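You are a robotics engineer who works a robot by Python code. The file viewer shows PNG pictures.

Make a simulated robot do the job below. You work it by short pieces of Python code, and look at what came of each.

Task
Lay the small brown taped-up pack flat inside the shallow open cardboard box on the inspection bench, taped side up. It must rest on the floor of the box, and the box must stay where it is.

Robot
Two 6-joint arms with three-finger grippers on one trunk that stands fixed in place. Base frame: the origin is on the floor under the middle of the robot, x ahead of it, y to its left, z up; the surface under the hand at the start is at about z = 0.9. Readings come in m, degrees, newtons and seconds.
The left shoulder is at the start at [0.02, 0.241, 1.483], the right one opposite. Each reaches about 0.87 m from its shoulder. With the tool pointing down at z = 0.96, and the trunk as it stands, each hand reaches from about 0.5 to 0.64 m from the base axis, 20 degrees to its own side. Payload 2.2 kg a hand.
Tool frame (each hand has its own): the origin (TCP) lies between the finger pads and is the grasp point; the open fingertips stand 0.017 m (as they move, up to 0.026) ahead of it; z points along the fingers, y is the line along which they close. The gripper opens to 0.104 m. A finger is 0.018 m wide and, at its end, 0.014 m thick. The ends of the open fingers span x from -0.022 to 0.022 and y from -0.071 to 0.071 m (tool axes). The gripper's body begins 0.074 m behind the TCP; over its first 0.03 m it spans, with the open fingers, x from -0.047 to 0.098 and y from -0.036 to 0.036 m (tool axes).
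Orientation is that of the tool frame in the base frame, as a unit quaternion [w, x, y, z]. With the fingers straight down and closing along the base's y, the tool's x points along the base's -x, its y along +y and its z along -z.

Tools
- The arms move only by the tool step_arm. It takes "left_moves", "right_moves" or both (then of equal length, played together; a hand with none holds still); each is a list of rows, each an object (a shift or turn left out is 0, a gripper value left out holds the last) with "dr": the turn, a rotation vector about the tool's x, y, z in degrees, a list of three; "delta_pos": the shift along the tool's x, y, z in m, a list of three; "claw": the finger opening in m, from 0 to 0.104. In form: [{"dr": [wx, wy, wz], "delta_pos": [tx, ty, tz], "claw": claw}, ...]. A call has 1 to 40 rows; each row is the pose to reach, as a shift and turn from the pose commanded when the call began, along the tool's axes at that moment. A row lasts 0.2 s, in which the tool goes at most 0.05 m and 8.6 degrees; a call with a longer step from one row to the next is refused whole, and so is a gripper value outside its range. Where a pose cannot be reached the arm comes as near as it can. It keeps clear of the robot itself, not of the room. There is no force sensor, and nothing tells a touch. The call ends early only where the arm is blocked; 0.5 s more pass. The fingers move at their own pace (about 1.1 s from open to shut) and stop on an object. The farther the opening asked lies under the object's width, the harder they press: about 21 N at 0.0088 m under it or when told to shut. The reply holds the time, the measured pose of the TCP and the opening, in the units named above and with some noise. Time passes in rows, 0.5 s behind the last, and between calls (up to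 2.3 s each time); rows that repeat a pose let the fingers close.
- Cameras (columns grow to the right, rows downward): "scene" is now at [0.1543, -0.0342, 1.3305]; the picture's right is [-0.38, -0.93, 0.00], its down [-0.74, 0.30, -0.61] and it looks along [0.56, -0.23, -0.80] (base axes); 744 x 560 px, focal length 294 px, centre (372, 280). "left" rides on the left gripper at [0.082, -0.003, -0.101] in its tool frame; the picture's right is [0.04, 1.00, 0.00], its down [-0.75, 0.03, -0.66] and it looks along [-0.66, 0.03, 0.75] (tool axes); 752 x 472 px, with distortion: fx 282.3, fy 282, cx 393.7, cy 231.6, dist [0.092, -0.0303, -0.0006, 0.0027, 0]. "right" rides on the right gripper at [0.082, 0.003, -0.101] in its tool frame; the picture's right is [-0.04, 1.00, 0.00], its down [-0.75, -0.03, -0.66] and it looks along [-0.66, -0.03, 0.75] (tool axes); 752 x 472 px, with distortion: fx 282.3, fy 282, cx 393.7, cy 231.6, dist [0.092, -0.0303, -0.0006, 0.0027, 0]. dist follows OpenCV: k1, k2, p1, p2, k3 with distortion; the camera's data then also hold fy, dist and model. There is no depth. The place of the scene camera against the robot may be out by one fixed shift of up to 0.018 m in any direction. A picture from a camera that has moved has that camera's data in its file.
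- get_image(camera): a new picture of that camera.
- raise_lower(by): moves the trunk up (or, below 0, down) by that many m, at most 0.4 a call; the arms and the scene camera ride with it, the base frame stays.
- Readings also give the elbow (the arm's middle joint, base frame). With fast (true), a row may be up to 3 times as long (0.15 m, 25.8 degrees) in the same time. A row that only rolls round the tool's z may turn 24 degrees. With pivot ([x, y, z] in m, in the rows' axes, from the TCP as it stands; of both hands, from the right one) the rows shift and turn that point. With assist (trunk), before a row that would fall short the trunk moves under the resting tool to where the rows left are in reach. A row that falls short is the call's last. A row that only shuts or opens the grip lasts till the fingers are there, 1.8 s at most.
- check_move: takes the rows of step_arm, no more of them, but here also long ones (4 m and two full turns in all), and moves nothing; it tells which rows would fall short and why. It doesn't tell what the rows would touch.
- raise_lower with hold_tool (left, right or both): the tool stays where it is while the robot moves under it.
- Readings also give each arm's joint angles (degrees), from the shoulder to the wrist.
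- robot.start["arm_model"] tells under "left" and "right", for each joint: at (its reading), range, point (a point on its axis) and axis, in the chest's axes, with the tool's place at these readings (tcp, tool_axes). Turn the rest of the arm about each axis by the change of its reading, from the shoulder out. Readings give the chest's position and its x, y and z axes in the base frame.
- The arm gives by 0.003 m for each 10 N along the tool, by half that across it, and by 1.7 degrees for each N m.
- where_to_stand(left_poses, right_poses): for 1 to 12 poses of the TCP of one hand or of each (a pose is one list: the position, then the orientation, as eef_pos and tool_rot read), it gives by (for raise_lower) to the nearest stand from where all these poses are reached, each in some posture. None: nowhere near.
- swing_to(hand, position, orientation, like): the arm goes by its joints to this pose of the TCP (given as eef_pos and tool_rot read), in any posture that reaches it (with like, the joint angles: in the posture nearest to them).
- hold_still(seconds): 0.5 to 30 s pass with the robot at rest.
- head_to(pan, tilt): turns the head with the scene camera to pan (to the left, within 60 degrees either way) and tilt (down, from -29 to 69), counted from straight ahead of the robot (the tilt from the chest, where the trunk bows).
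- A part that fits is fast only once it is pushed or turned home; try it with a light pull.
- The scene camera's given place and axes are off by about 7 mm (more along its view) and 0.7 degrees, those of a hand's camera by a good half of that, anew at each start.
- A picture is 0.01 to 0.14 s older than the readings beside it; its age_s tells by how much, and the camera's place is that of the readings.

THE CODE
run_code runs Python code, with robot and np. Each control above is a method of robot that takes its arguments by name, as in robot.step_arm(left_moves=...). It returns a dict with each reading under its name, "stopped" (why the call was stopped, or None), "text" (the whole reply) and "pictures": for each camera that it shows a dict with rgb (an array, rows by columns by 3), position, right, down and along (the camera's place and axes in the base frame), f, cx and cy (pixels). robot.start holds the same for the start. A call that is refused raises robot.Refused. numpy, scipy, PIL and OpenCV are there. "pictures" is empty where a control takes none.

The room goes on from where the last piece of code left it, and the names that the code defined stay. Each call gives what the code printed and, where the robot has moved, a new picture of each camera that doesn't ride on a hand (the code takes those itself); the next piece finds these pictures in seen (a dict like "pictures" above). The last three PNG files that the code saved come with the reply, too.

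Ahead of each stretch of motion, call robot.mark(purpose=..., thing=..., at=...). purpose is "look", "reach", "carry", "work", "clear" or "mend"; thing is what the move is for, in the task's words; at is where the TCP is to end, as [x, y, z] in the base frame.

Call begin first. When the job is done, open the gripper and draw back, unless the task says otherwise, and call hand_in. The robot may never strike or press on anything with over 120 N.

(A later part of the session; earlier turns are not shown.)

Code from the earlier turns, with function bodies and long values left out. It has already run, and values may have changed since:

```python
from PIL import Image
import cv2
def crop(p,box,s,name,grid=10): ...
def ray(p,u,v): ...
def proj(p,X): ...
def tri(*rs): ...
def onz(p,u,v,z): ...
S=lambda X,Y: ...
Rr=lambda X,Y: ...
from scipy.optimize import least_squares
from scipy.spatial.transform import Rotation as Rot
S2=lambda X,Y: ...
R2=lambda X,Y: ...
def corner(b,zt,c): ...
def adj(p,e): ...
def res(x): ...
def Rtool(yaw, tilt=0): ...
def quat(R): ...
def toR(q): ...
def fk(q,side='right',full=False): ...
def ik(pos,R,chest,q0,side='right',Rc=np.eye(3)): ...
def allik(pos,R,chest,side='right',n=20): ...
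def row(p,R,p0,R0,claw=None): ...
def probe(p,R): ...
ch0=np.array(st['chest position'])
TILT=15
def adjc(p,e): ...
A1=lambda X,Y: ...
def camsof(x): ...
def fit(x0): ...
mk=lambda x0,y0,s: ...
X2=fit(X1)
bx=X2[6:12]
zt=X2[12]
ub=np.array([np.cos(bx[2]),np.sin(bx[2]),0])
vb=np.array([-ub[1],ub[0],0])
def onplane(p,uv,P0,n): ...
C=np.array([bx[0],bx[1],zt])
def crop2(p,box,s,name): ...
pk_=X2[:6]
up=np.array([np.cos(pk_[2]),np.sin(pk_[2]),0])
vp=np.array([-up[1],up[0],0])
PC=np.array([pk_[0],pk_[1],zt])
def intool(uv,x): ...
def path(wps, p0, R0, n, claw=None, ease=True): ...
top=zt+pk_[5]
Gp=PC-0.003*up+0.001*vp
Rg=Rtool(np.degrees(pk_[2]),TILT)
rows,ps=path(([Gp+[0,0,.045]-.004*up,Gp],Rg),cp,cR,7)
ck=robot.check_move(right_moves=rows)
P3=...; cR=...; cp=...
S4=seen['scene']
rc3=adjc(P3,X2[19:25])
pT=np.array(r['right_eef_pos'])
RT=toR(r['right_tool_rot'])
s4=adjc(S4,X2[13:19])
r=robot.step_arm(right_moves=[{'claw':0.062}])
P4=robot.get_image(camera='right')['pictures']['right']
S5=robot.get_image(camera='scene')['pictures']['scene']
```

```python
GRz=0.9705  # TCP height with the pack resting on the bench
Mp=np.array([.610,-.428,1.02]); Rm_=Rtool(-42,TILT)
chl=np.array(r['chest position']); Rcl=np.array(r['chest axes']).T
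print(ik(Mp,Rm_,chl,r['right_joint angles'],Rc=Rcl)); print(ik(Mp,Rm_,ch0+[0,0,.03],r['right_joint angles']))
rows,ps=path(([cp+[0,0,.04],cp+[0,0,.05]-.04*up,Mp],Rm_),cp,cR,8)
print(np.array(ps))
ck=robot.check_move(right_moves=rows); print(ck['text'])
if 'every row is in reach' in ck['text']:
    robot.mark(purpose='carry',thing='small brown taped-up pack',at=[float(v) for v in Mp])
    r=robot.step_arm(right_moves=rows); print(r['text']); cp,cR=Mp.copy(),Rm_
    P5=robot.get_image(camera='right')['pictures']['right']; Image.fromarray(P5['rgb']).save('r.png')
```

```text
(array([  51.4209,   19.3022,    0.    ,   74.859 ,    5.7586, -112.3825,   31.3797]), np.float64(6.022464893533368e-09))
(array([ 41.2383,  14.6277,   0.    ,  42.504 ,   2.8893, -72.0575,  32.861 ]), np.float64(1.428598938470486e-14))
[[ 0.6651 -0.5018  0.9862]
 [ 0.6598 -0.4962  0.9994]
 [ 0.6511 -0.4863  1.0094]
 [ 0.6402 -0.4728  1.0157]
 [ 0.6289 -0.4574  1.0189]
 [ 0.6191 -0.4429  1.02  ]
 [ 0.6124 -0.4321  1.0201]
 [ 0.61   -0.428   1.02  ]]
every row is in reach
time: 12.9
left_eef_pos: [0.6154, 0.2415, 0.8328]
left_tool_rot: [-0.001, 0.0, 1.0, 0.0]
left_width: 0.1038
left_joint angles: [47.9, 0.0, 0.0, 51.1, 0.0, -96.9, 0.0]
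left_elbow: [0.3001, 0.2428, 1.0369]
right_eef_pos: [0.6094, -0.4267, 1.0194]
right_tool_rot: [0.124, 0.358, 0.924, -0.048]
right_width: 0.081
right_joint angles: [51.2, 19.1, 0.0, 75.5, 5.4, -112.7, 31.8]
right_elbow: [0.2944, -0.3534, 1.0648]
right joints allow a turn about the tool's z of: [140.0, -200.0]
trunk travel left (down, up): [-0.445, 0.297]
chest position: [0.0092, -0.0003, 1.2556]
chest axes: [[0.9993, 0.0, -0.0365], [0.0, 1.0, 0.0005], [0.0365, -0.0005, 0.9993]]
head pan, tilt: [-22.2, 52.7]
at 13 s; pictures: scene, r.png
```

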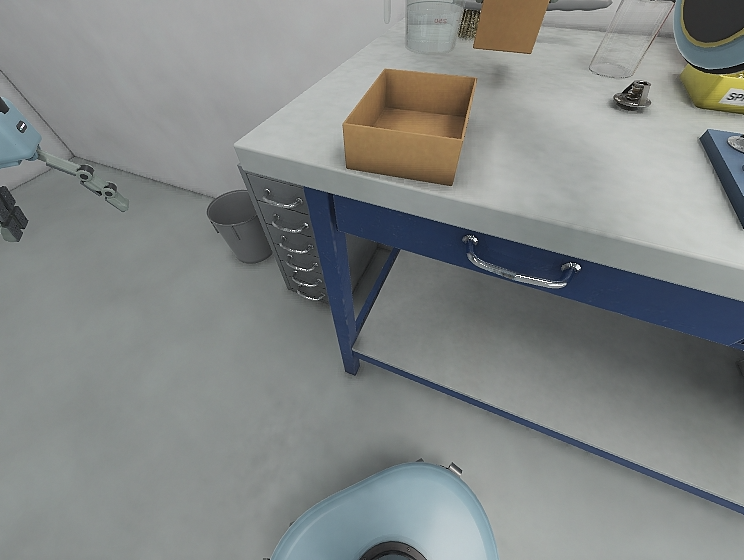

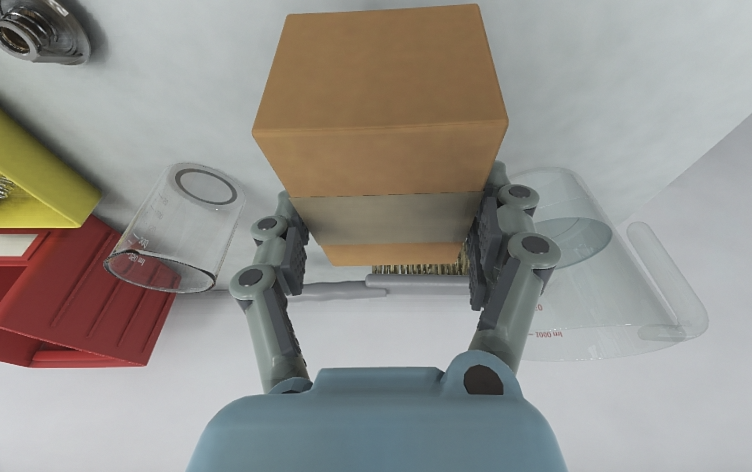

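```python
crop(P5,(230,0,530,285),4,'a.png',20); crop(P4,(230,0,530,285),4,'b.png',20)
def mask_pack(p):
    im=cv2.GaussianBlur(p['rgb'].astype(np.float32),(0,0),0.7)
    return im[...,0]-im[...,2]
m=mask_pack(P5); print(m[60,380],m[150,380],m[220,380],m[255,380],m[100,200])
```

```text
60.892647 60.211067 25.228165 67.79827 -4.8388367
at 13 s; pictures: a.png, b.png
```

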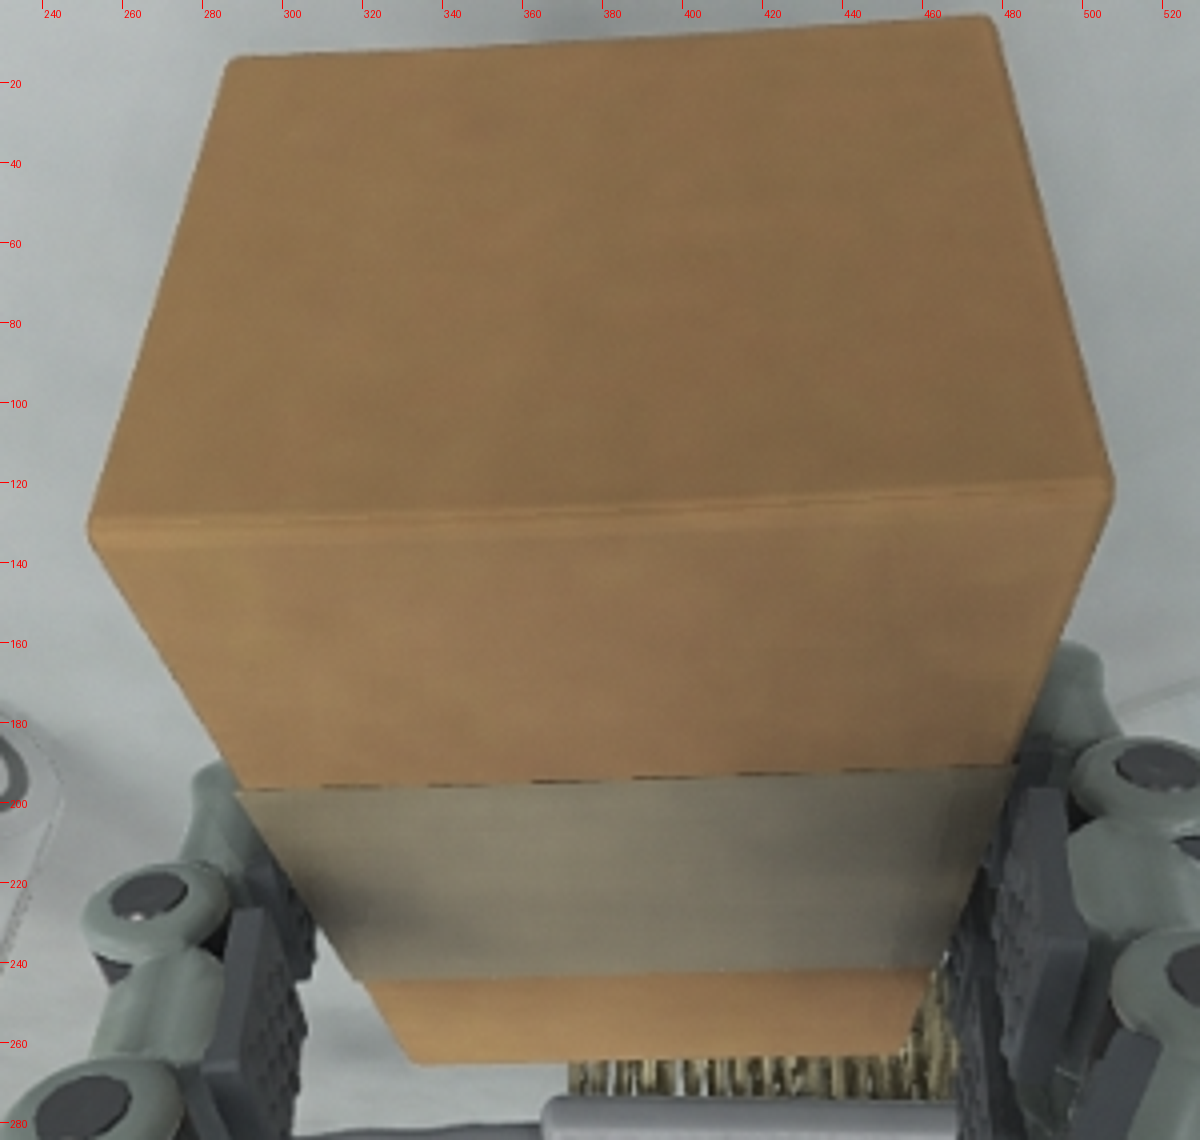

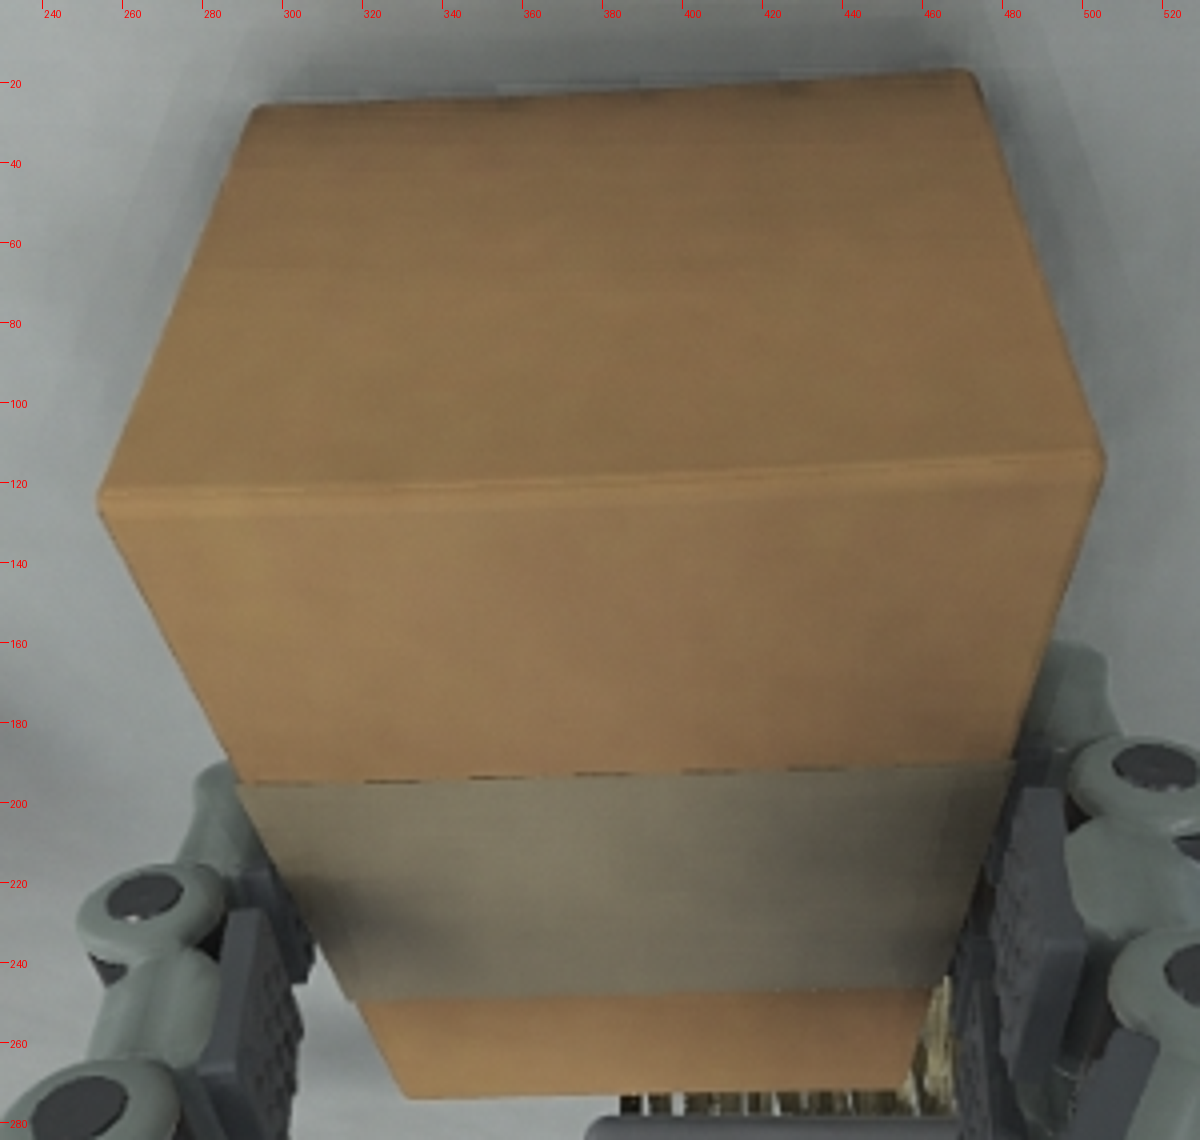

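```python
a=mk(230,0,4)
CN=[(-1,-1,0),(-1,1,0),(-1,-1,1),(-1,1,1),(1,-1,1),(1,1,1)]
def packpose(p,uvs,x0):
    cam=adjc(p,X2[19:25]); L,W,H=X2[3:6]
    def f(x):
        Rp=Rot.from_euler('ZYX',x[3:]).as_matrix()
        return np.concatenate([proj(cam,x[:3]+Rp@np.array([c[0]*L/2,c[1]*W/2,(c[2]-.5)*H]))-uv for c,uv in zip(CN,uvs)])
    s=least_squares(f,x0,x_scale=.01); print('centre',s.x[:3],'yaw,pitch,roll',np.degrees(s.x[3:]),'rms',np.sqrt(np.mean(s.fun**2)))
    return s.x
x4=packpose(P4,[a(252,104),a(974,66),a(94,503),a(1109,460),a(403,1101),a(904,1090)],[.668,-.506,.933,-.77,0,0])
x5=packpose(P5,[a(227,57),a(995,12),a(84,530),a(1119,485),a(410,1067),a(905,1057)],[.61,-.43,.98,-.73,0,0])
pT=np.array(r['right_eef_pos']); RT=toR(r['right_tool_rot'])
print(Rot.from_matrix(RT@np.diag([-1,1,-1])).as_euler('ZYX',degrees=True))
print('pack in tool',RT.T@(x5[:3]-pT),'before',Rg.T@(x4[:3]-np.array([.6665,-.5029,.9705])))
```

```text
centre [ 0.6668 -0.5055  0.9341] yaw,pitch,roll [-43.8975  -0.0438   0.0532] rms 0.5468634764206579
centre [ 0.6099 -0.428   0.9808] yaw,pitch,roll [-41.8882   4.6529   0.2241] rms 0.4736316819499762
[-42.3579 -15.285    0.0048]
pack in tool [ 0.009  -0.0006  0.0375] before [ 0.0075 -0.0017  0.0357]
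at 13 s; pictures: none, as the robot has not moved
```

```python
robot.mark(purpose='carry',thing='small brown taped-up pack',at=[float(v) for v in Mp])
r=robot.raise_lower(by=0.28,hold_tool='right'); print(r['text'])
P6=robot.get_image(camera='right')['pictures']['right']; crop(P6,(230,0,530,285),4,'a.png',20)
```

```text
time: 17.5
left_eef_pos: [0.6152, 0.2422, 1.1111]
left_tool_rot: [-0.001, 0.0, 1.0, 0.0]
left_width: 0.1038
left_joint angles: [48.2, 0.0, 0.0, 47.1, 0.0, -95.4, 0.0]
left_elbow: [0.2949, 0.2395, 1.3263]
right_eef_pos: [0.6087, -0.4274, 1.0187]
right_tool_rot: [0.123, 0.353, 0.926, -0.047]
right_width: 0.081
right_joint angles: [42.1, 14.0, 0.0, 37.6, 2.2, -67.8, 32.9]
right_elbow: [0.2668, -0.323, 1.3051]
trunk travel left (down, up): [-0.725, 0.017]
chest position: [0.0018, 0.0004, 1.5319]
chest axes: [[1.0, 0.0, -0.0009], [0.0, 1.0, 0.0004], [0.0009, -0.0004, 1.0]]
head pan, tilt: [-22.2, 52.7]
at 18 s; pictures: scene, a.png
```

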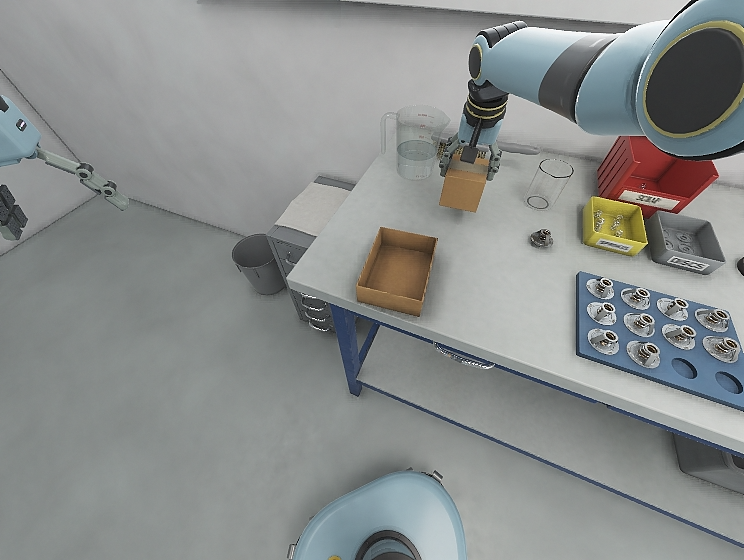

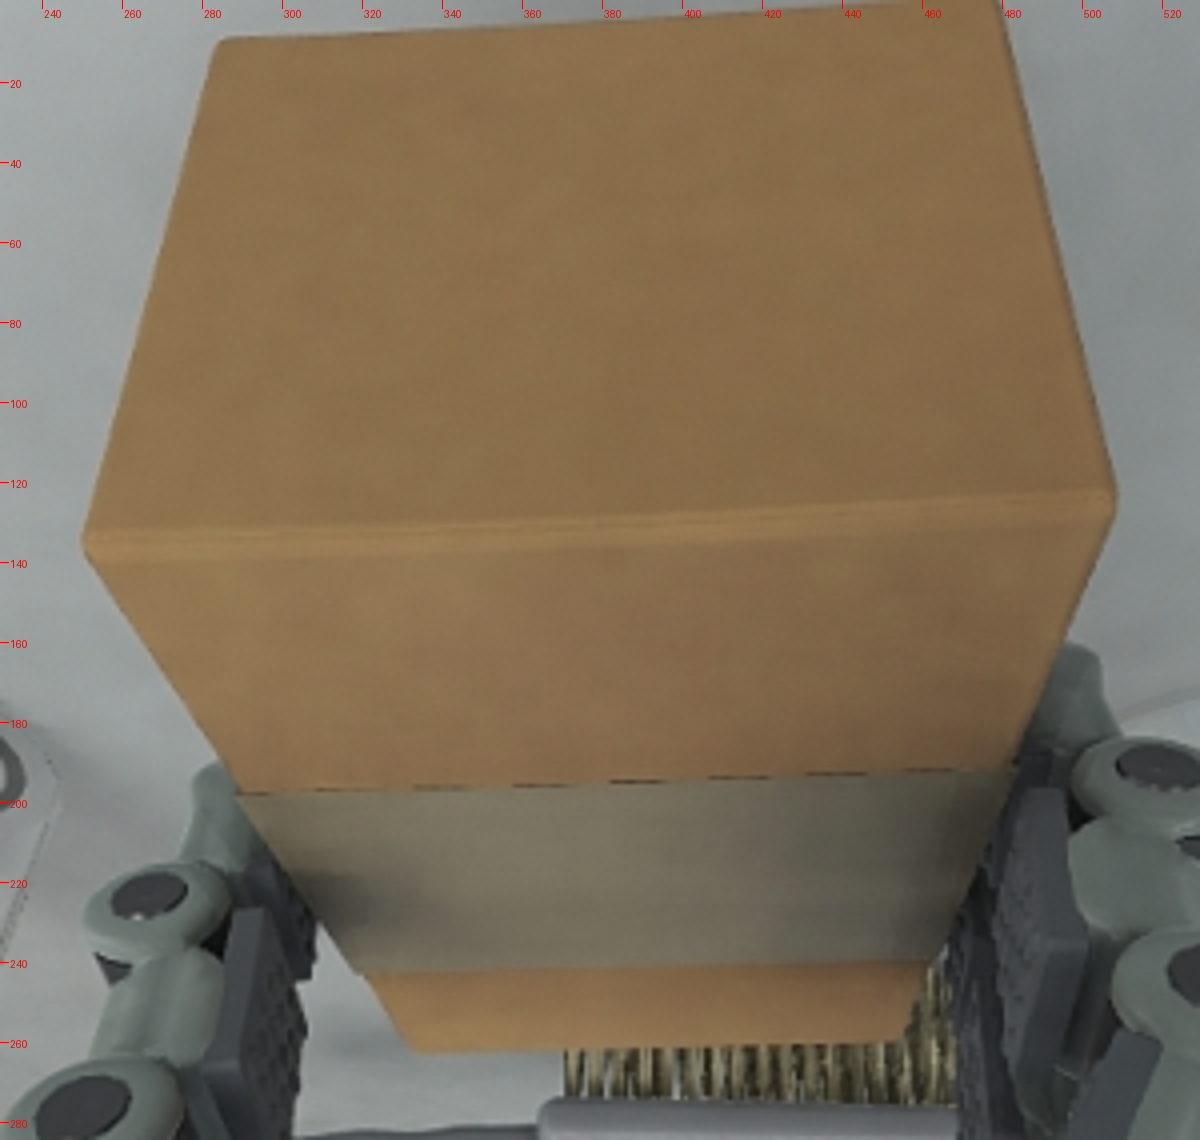

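```python
x6=packpose(P6,[a(217,39),a(999,-8),a(79,545),a(1122,497),a(414,1055),a(904,1044)],x5)
pT=np.array(r['right_eef_pos']); RT=toR(r['right_tool_rot'])
print(Rot.from_matrix(RT@np.diag([-1,1,-1])).as_euler('ZYX',degrees=True))
pin=RT.T@(x6[:3]-pT); Rin=RT.T@Rot.from_euler('ZYX',x6[3:]).as_matrix(); print('pack in tool',pin)
cp,cR=pT.copy(),RT.copy()
byaw=np.degrees(bx[2])
for d,lat in [(0.004,-.003),(0.008,-.003),(0.011,-.003)]:
    for tilt in [16,17,18,19,20,21]:
        Rp=Rtool(byaw,tilt); pc=C+d*ub+lat*vb+[0,0,.0035+X2[5]/2]; T=pc-Rp@pin
        ck=robot.check_move(right_moves=[row(T+[0,0,.08],Rp,cp,cR),row(T+[0,0,.04],Rp,cp,cR),row(T,Rp,cp,cR)])
        print(d,tilt,T,ck['text'][:150])
```

```text
centre [ 0.6073 -0.4271  0.9801] yaw,pitch,roll [-41.2404   6.5017   0.0705] rms 0.47391976491625804
[-41.733  -15.137   -0.0122]
pack in tool [ 0.0112 -0.0007  0.0369]
0.004 16 [ 0.4849 -0.2161  0.9752] right hand would fall short: row 1, 2 (row 1: the arm would meet the robot's body; short by 0.011 m and 0.0 degrees; another posture of the arm reache
0.004 17 [ 0.4844 -0.2157  0.9752] right hand would fall short: row 1, 2, 3 (row 1: the arm would meet the robot's body; short by 0.015 m and 0.0 degrees; another posture of the arm rea
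0.004 18 [ 0.4838 -0.2152  0.9752] right hand would fall short: row 1, 2, 3 (row 1: the arm would meet the robot's body; short by 0.018 m and 0.0 degrees; no clear posture reaches the l
0.004 19 [ 0.4833 -0.2148  0.9752] right hand would fall short: row 1, 2, 3 (row 1: the arm would meet the robot's body; short by 0.021 m and 0.0 degrees; no clear posture reaches the l
0.004 20 [ 0.4828 -0.2144  0.9751] right hand would fall short: row 1, 2, 3 (row 1: the arm would meet the robot's body; short by 0.022 m and 1.0 degrees; no clear posture reaches the l
0.004 21 [ 0.4823 -0.214   0.9751] right hand would fall short: row 1, 2, 3 (row 1: the arm would meet the robot's body; short by 0.025 m and 1.0 degrees; no clear posture reaches the l
0.008 16 [ 0.488  -0.2186  0.9752] right hand would fall short: row 1, 2 (row 1: the arm would meet the robot's body; short by 0.008 m and 0.0 degrees; another posture of the arm reache
0.008 17 [ 0.4875 -0.2182  0.9752] right hand would fall short: row 1, 2 (row 1: the arm would meet the robot's body; short by 0.011 m and 0.0 degrees; another posture of the arm reache
0.008 18 [ 0.4869 -0.2178  0.9752] right hand would fall short: row 1, 2, 3 (row 1: the arm would meet the robot's body; short by 0.015 m and 0.0 degrees; another posture of the arm rea
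0.008 19 [ 0.4864 -0.2173  0.9752] right hand would fall short: row 1, 2, 3 (row 1: the arm would meet the robot's body; short by 0.018 m and 0.0 degrees; no clear posture reaches the l
0.008 20 [ 0.4859 -0.2169  0.9751] right hand would fall short: row 1, 2, 3 (row 1: the arm would meet the robot's body; short by 0.021 m and 0.0 degrees; no clear posture reaches the l
0.008 21 [ 0.4854 -0.2165  0.9751] right hand would fall short: row 1, 2, 3 (row 1: the arm would meet the robot's body; short by 0.023 m and 1.0 degrees; no clear posture reaches the l
0.011 16 [ 0.4903 -0.2205  0.9752] right hand would fall short: row 1 (row 1: the arm would meet the robot's body; short by 0.006 m and 0.0 degrees; another posture of the arm reaches t
0.011 17 [ 0.4898 -0.2201  0.9752] right hand would fall short: row 1, 2 (row 1: the arm would meet the robot's body; short by 0.01 m and 0.0 degrees; another posture of the arm reaches
0.011 18 [ 0.4893 -0.2196  0.9752] right hand would fall short: row 1, 2 (row 1: the arm would meet the robot's body; short by 0.013 m and 0.0 degrees; another posture of the arm reache
0.011 19 [ 0.4887 -0.2192  0.9752] right hand would fall short: row 1, 2, 3 (row 1: the arm would meet the robot's body; short by 0.015 m and 0.0 degrees; no clear posture reaches the l
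0.011 20 [ 0.4882 -0.2188  0.9751] right hand would fall short: row 1, 2, 3 (row 1: the arm would meet the robot's body; short by 0.018 m and 0.0 degrees; no clear posture reaches the l
0.011 21 [ 0.4877 -0.2184  0.9751] right hand would fall short: row 1, 2, 3 (row 1: the arm would meet the robot's body; short by 0.021 m and 1.0 degrees; no clear posture reaches the l
at 18 s; pictures: scene
```

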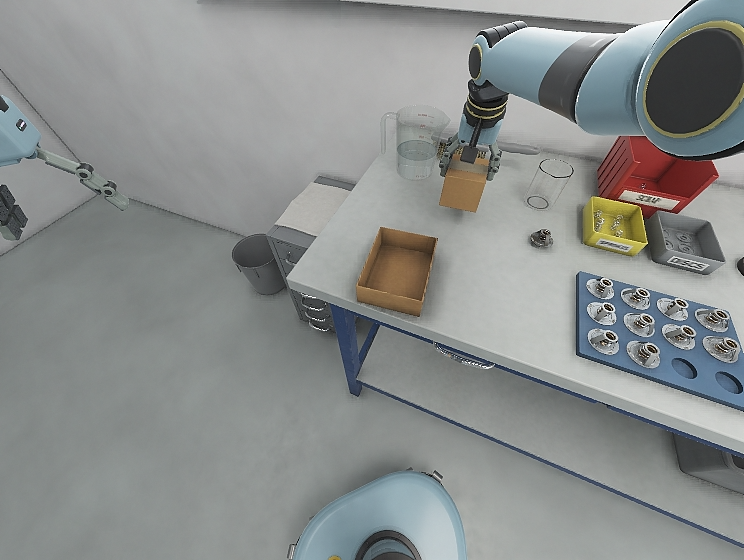

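```python
lat=-.002
def T_(d,z): p=C+d*ub+lat*vb; p[2]=z; return p
for ta,tb,da,db in [(12,16,.012,.007),(13,16,.012,.007),(14,16,.012,.007),(13,17,.014,.009),(14,17,.014,.009)]:
    rows,ps=path(([cp+[-.015,.025,.035],T_(da+.04,1.05),T_(da,1.045)],Rtool(byaw,ta)),cp,cR,12)
    for z,d,t in [(1.02,da,ta+1),(1.0,da,(ta+tb)/2+.5),(.980,da,tb),(.9745,db,tb)]:
        rows.append(row(T_(d,z),Rtool(byaw,t),cp,cR))
    print(ta,tb,da,db,robot.check_move(right_moves=rows)['text'][:170])
print(np.array(ps))
```

```text
12 16 0.012 0.007 every row is in reach
13 16 0.012 0.007 every row is in reach
14 16 0.012 0.007 every row is in reach
13 17 0.014 0.009 every row is in reach
14 17 0.014 0.009 every row is in reach
[[ 0.6034 -0.4177  1.0272]
 [ 0.5948 -0.4008  1.0347]
 [ 0.5832 -0.3775  1.0406]
 [ 0.5692 -0.3495  1.0447]
 [ 0.554  -0.3198  1.0471]
 [ 0.5389 -0.2913  1.0481]
 [ 0.5249 -0.2666  1.0481]
 [ 0.513  -0.2475  1.0474]
 [ 0.5038 -0.2343  1.0465]
 [ 0.4974 -0.2266  1.0457]
 [ 0.4936 -0.2228  1.0452]
 [ 0.4923 -0.2218  1.045 ]]
at 18 s; pictures: scene
```

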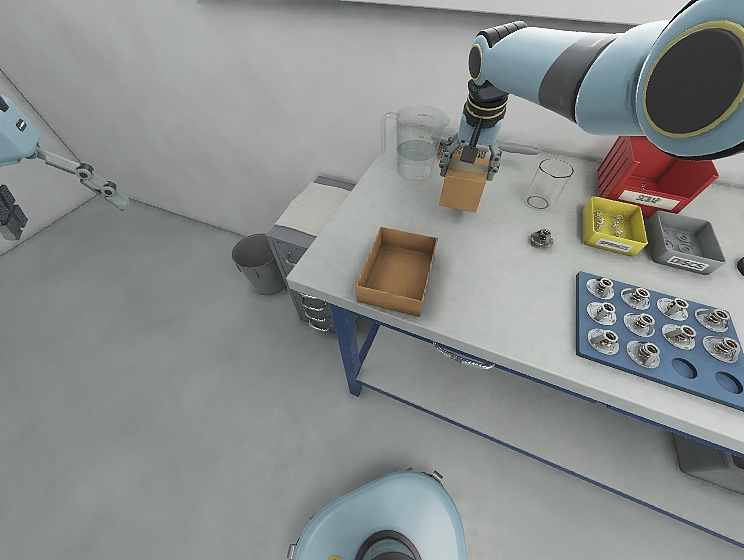

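```python
Ap=T_(.012,1.045); Ra=Rtool(byaw,14)
rows,ps=path(([cp+[-.015,.025,.035],T_(.052,1.05),Ap],Ra),cp,cR,12)
robot.mark(purpose='carry',thing='small brown taped-up pack',at=[float(v) for v in T_(.007,.9745)])
r=robot.step_arm(right_moves=rows); print(r['text']); cp,cR=Ap.copy(),Ra
P7=robot.get_image(camera='right')['pictures']['right']; Image.fromarray(P7['rgb']).resize((1316,826),Image.BICUBIC).save('r.png')
S7=robot.get_image(camera='scene')['pictures']['scene']; crop(S7,(335,170,475,330),6,'a.png')
crop(P7,(230,0,530,285),4,'b.png',20)
```

```text
time: 20.4
left_eef_pos: [0.6151, 0.2422, 1.1115]
left_tool_rot: [-0.001, 0.0, 1.0, -0.001]
left_width: 0.1038
left_joint angles: [48.2, 0.0, 0.0, 47.1, 0.0, -95.4, 0.0]
left_elbow: [0.2949, 0.2395, 1.3263]
right_eef_pos: [0.492, -0.2203, 1.0468]
right_tool_rot: [0.112, 0.334, 0.935, -0.039]
right_width: 0.081
right_joint angles: [14.9, -7.9, 0.0, 88.3, -16.3, -92.4, 38.4]
right_elbow: [0.1379, -0.1925, 1.2123]
right joints allow a turn about the tool's z of: [130.0, -210.0]
trunk travel left (down, up): [-0.725, 0.017]
chest position: [0.0015, 0.0007, 1.5319]
chest axes: [[1.0, 0.0, -0.0007], [0.0, 1.0, 0.0002], [0.0007, -0.0002, 1.0]]
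head pan, tilt: [-22.2, 52.7]
at 20 s; pictures: scene, r.png, a.png, b.png
```

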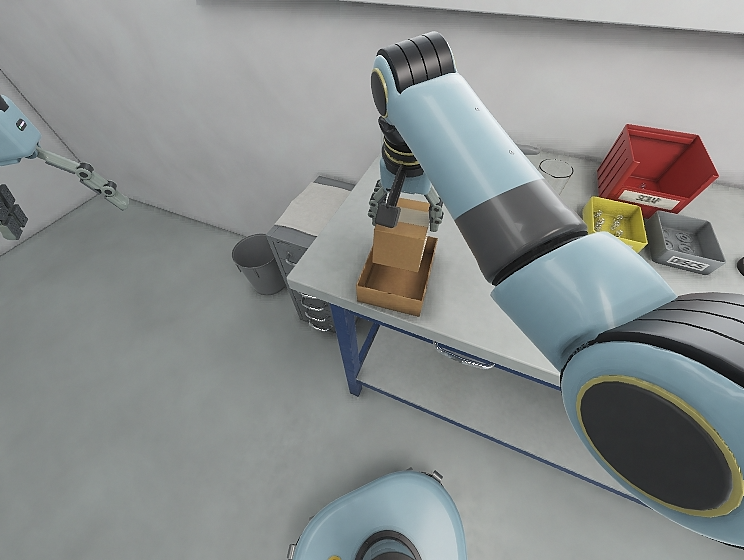

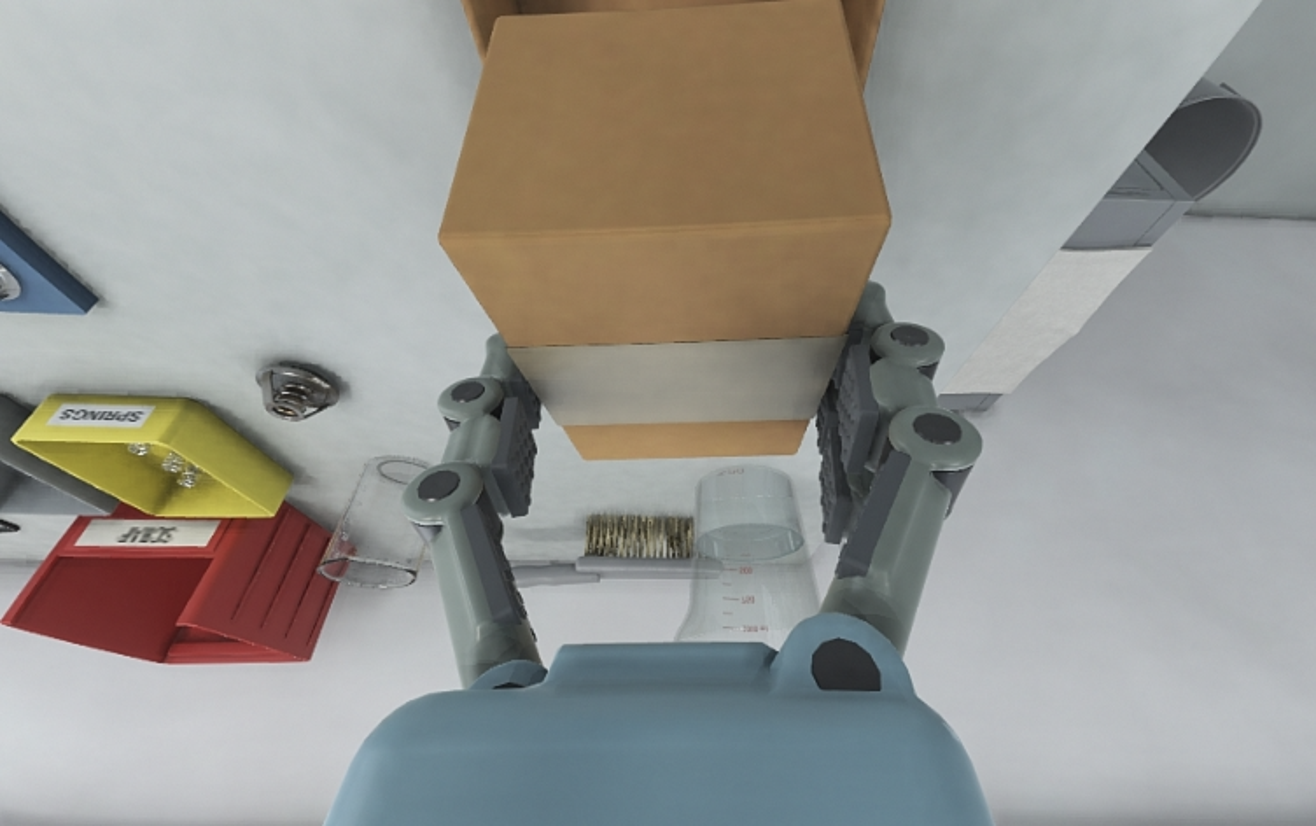

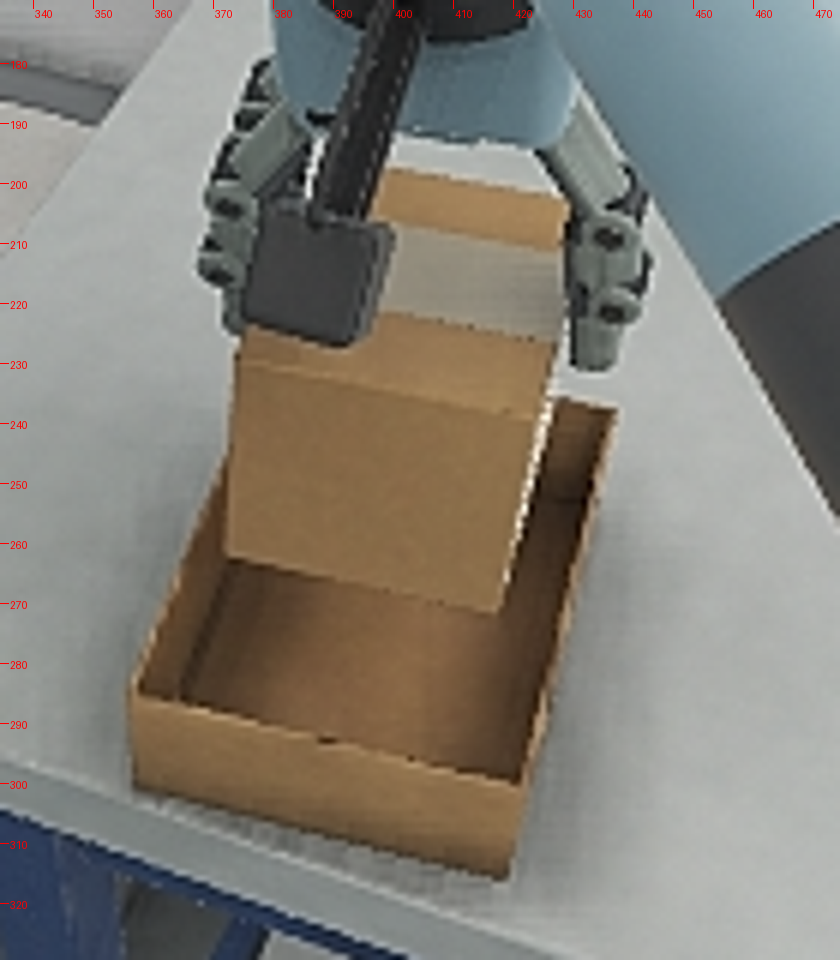

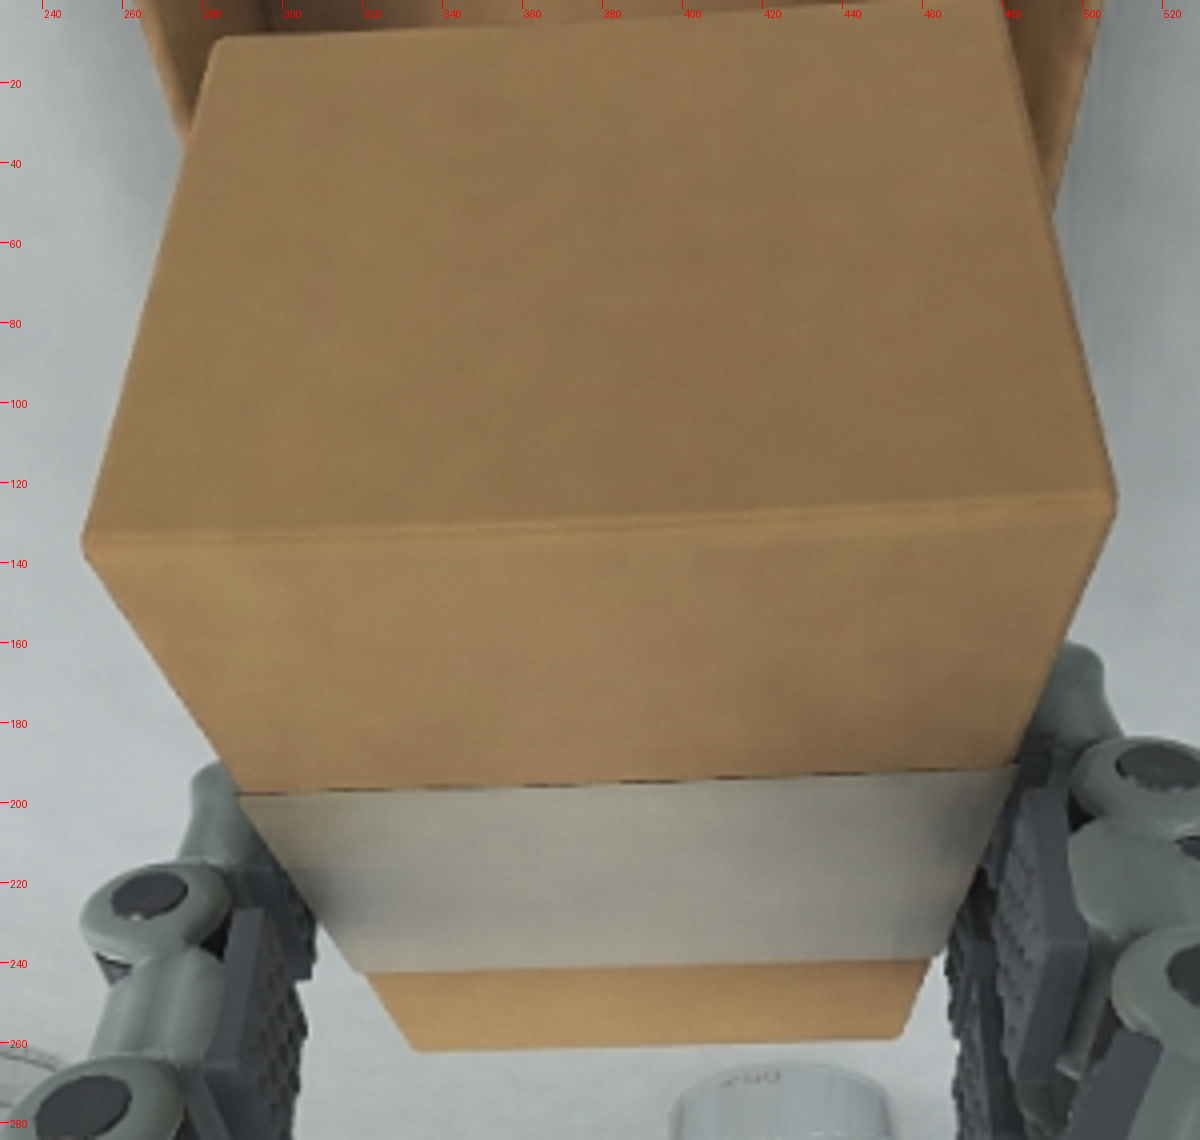

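```python
x7=packpose(P7,[a(217,39),a(998,-8),a(79,545),a(1122,497),a(414,1054),a(904,1042)],np.r_[.49,-.22,1.0,-.68,.1,0])
s7=adjc(S7,X2[13:19]); c7=adjc(P7,X2[19:25]); b=mk(335,170,6)
L,W,H=X2[3:6]; Rp=Rot.from_euler('ZYX',x7[3:]).as_matrix()
pc=lambda c:x7[:3]+Rp@np.array([c[0]*L/2,c[1]*W/2,(c[2]-.5)*H])
for c,uv in [((-1,1,0),b(226,557)),((-1,-1,0),b(499,613)),((-1,1,1),b(236,360)),((-1,-1,1),b(541,419)),((1,-1,1),b(570,201))]: print('pack',c,proj(s7,pc(c))-uv)
for c,uv in [((-1,1,0),b(134,790)),((-1,-1,0),b(509,881)),((-1,1,1),b(128,690)),((-1,-1,1),b(524,785)),((1,-1,1),b(620,407))]: print('box',c,proj(s7,corner(bx,zt,c))-uv)
for uv in [a(141,2),a(186,148),a(1103,2),a(1055,205)]:
    X=onz(c7,*uv,zt+bx[5])-C; print('rim outer',X@ub,X@vb)
for c in [(i,j,k) for i in (-1,1) for j in (-1,1) for k in (0,1)]:
    X=pc(c)-C; print(c,round(X@ub,4),round(X@vb,4),round(X[2],4))
print(r['right_eef_pos'],Ap,Rot.from_matrix(toR(r['right_tool_rot'])@np.diag([-1,1,-1])).as_euler('ZYX',degrees=True))
```

```text
centre [ 0.4904 -0.2207  1.0096] yaw,pitch,roll [-38.7083   7.8531   0.2082] rms 0.4585504429098281
pack (-1, 1, 0) [ 0.8292 -0.4097]
pack (-1, -1, 0) [0.869  0.2845]
pack (-1, 1, 1) [ 0.7857 -0.4031]
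pack (-1, -1, 1) [ 0.5477 -0.1209]
pack (1, -1, 1) [ 5.4275 -0.1118]
box (-1, 1, 0) [ 0.3112 -0.3126]
box (-1, -1, 0) [-0.3789 -0.1508]
box (-1, 1, 1) [-0.0362  0.9269]
box (-1, -1, 1) [0.6483 0.9897]
box (1, -1, 1) [-0.6028 -0.0937]
rim outer -0.04036686099542146 -0.06060715740512967
rim outer -0.025111973175617672 -0.061198326676290125
rim outer -0.034823261956615684 0.057920909175686645
rim outer -0.012674347956968288 0.05790422443711016
(-1, -1, 0) -0.047 -0.0421 0.0841
(-1, -1, 1) -0.0376 -0.0423 0.1518
(-1, 1, 0) -0.0473 0.0371 0.0844
(-1, 1, 1) -0.0379 0.0369 0.152
(1, -1, 0) 0.0617 -0.0416 0.0691
(1, -1, 1) 0.071 -0.0418 0.1368
(1, 1, 0) 0.0613 0.0376 0.0694
(1, 1, 1) 0.0707 0.0374 0.1371
[0.492, -0.2203, 1.0468] [ 0.4908 -0.2205  1.045 ] [-39.3287 -13.6228   0.1112]
at 20 s; pictures: none, as the robot has not moved
```

```python
cp=Ap+np.array([.0012,-.0003,.0013]); cR=Rtool(-39.25,13.8)
lat=-.0025
seq=[(1.040,.0125,14.1),(1.028,.012,14.5),(1.014,.0115,15.0),(1.001,.011,15.6),(.990,.0105,16.1),(.983,.010,16.4),(.979,.010,16.5),(.9763,.008,16.5),(.974,.006,16.5)]
rows=[row(T_(d,z),Rtool(byaw,t),cp,cR) for z,d,t in seq]
ck=robot.check_move(right_moves=rows); print(ck['text'])
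if 'every row is in reach' in ck['text']:
    Fp=T_(.006,.974); Rf=Rtool(byaw,16.5)
    robot.mark(purpose='carry',thing='small brown taped-up pack',at=[float(v) for v in Fp])
    r=robot.step_arm(right_moves=rows); print(r['text']); cp,cR=Fp.copy(),Rf; print(Fp)
    P8=robot.get_image(camera='right')['pictures']['right']; Image.fromarray(P8['rgb']).resize((1316,826),Image.BICUBIC).save('r.png')
    S8=robot.get_image(camera='scene')['pictures']['scene']; crop(S8,(335,190,475,330),7,'a.png')
    crop(P8,(230,0,530,285),4,'b.png',20)
```

```text
every row is in reach
time: 22.7
left_eef_pos: [0.6149, 0.2407, 1.1129]
left_tool_rot: [-0.001, 0.0, 1.0, -0.001]
left_width: 0.1038
left_joint angles: [48.3, 0.0, 0.0, 47.1, 0.0, -95.4, 0.0]
left_elbow: [0.2949, 0.2395, 1.3263]
right_eef_pos: [0.4844, -0.2138, 0.9762]
right_tool_rot: [0.137, 0.329, 0.933, -0.05]
right_width: 0.081
right_joint angles: [12.1, -8.6, 0.0, 78.4, -19.7, -78.2, 41.9]
right_elbow: [0.1202, -0.1889, 1.2053]
right joints allow a turn about the tool's z of: [130.0, -210.0]
trunk travel left (down, up): [-0.725, 0.017]
chest position: [0.0003, 0.0, 1.532]
chest axes: [[1.0, 0.0001, -0.0004], [-0.0001, 1.0, 0.0], [0.0004, 0.0, 1.0]]
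head pan, tilt: [-22.2, 52.7]
[ 0.4858 -0.2171  0.974 ]
at 23 s; pictures: scene, r.png, a.png, b.png
```

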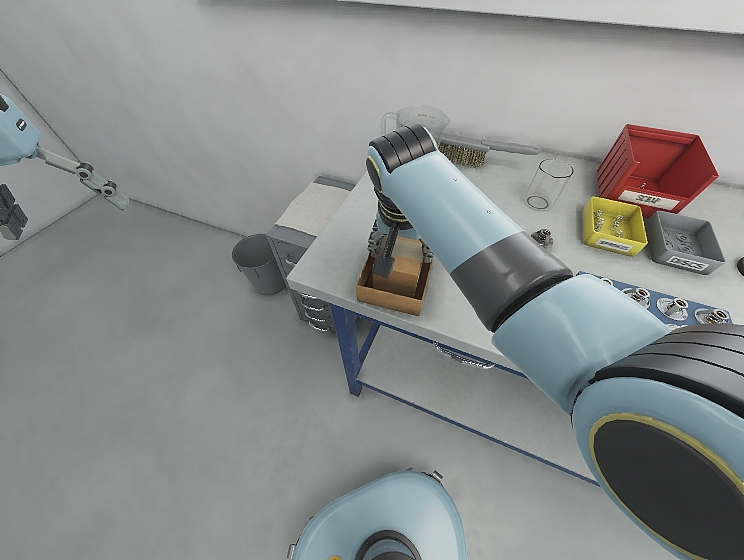

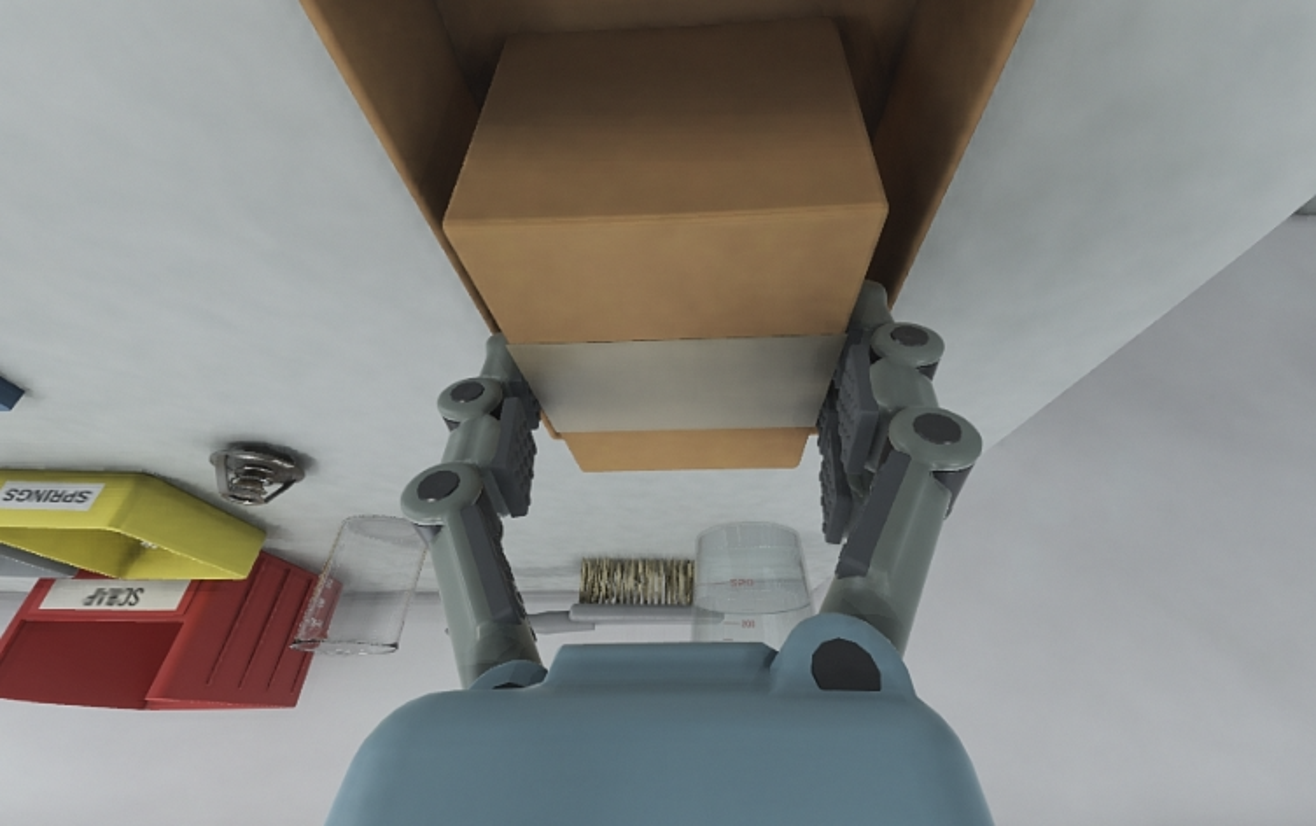

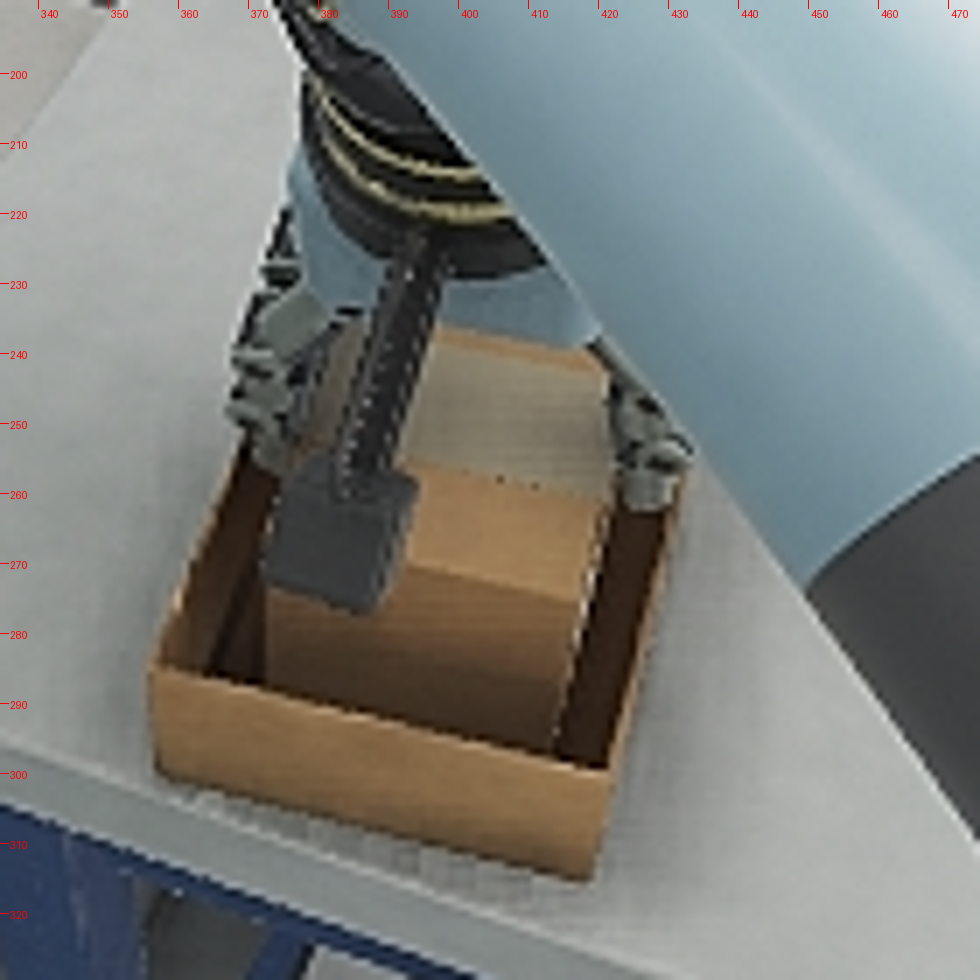

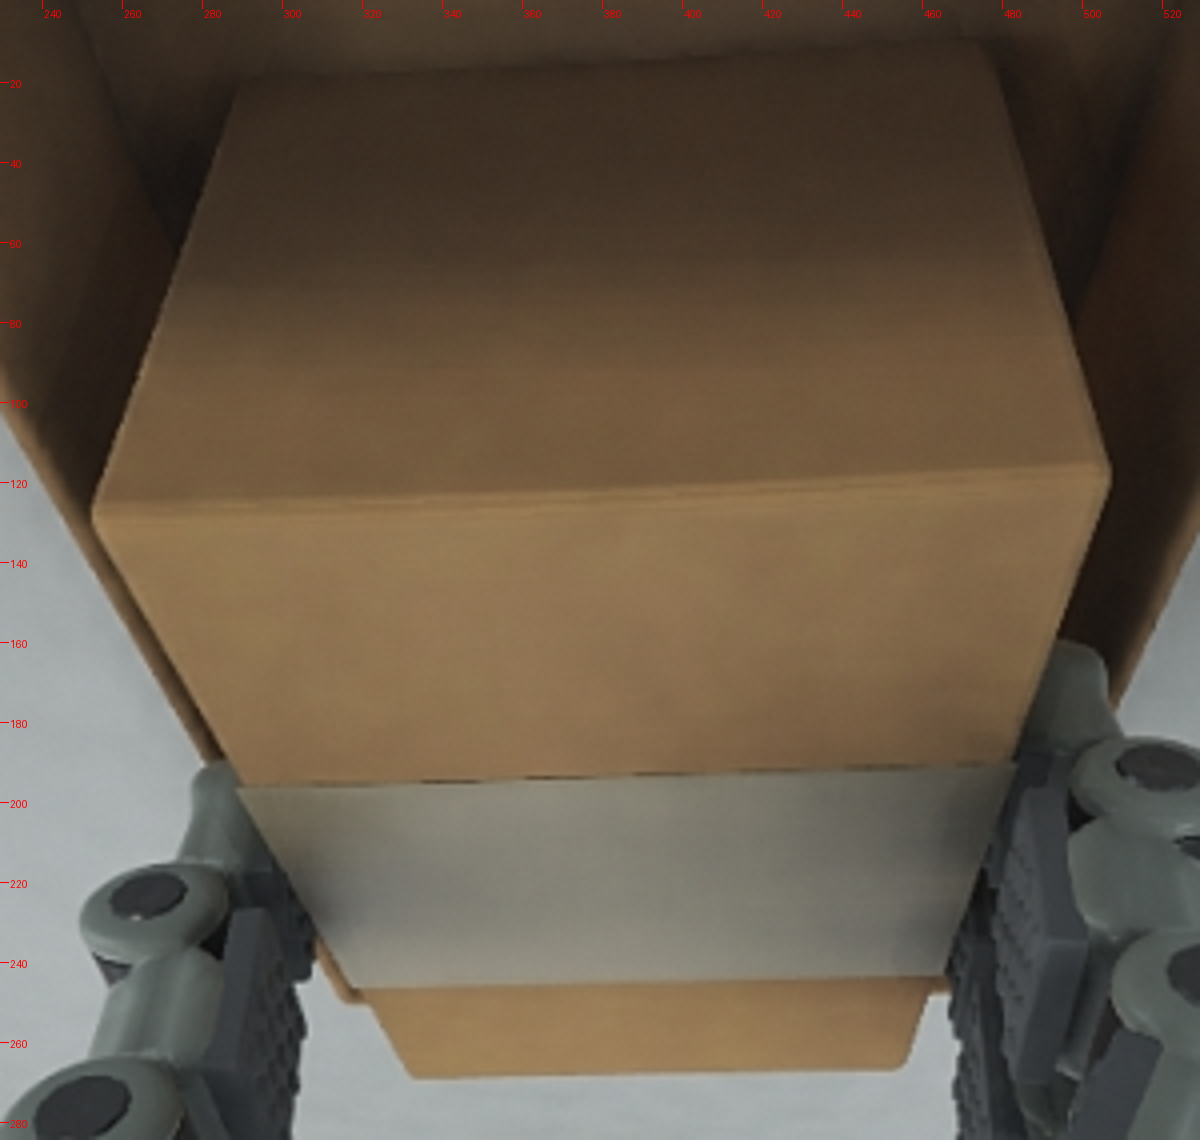

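```python
x8=packpose(P8,[a(240,80),a(989,37),a(88,514),a(1115,473),a(411,1081),a(906,1070)],np.r_[.485,-.215,.94,-.68,0,0])
c8=adjc(P8,X2[19:25]); Rp=Rot.from_euler('ZYX',x8[3:]).as_matrix()
for c in [(i,j,0) for i in (-1,1) for j in (-1,1)]:
    X=x8[:3]+Rp@np.array([c[0]*L/2,c[1]*W/2,(c[2]-.5)*H])-C; print(c,round(X@ub,4),round(X@vb,4),round(X[2],4))
for uv in [a(2,408),a(205,760),a(343,1003),a(1198,537),a(1118,703)]:
    X=onz(c8,*uv,zt+bx[5])-C; print('rim outer',X@ub,X@vb)
pT=np.array(r['right_eef_pos']); RT=toR(r['right_tool_rot'])
print((pT-C)@ub,(pT-C)@vb,Rot.from_matrix(RT@np.diag([-1,1,-1])).as_euler('ZYX',degrees=True))
```

```text
centre [ 0.4864 -0.2179  0.9391] yaw,pitch,roll [-38.5746   0.8236   0.1025] rms 0.19225377121178552
(-1, -1, 0) -0.0481 -0.0426 0.0067
(-1, 1, 0) -0.0486 0.0366 0.0068
(1, -1, 0) 0.0615 -0.0419 0.0051
(1, 1, 0) 0.061 0.0373 0.0053
rim outer -0.03961531643978833 -0.06057213249716964
rim outer 0.010596587980388261 -0.06091607200358747
rim outer 0.07908548628847084 -0.061325488138970506
rim outer -0.019995867729614963 0.058540868511984034
rim outer 0.004986798598637908 0.058067629044891975
0.00283394327964948 -0.0008007326108143343 [-38.8201 -16.7707  -0.1887]
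at 23 s; pictures: none, as the robot has not moved
```

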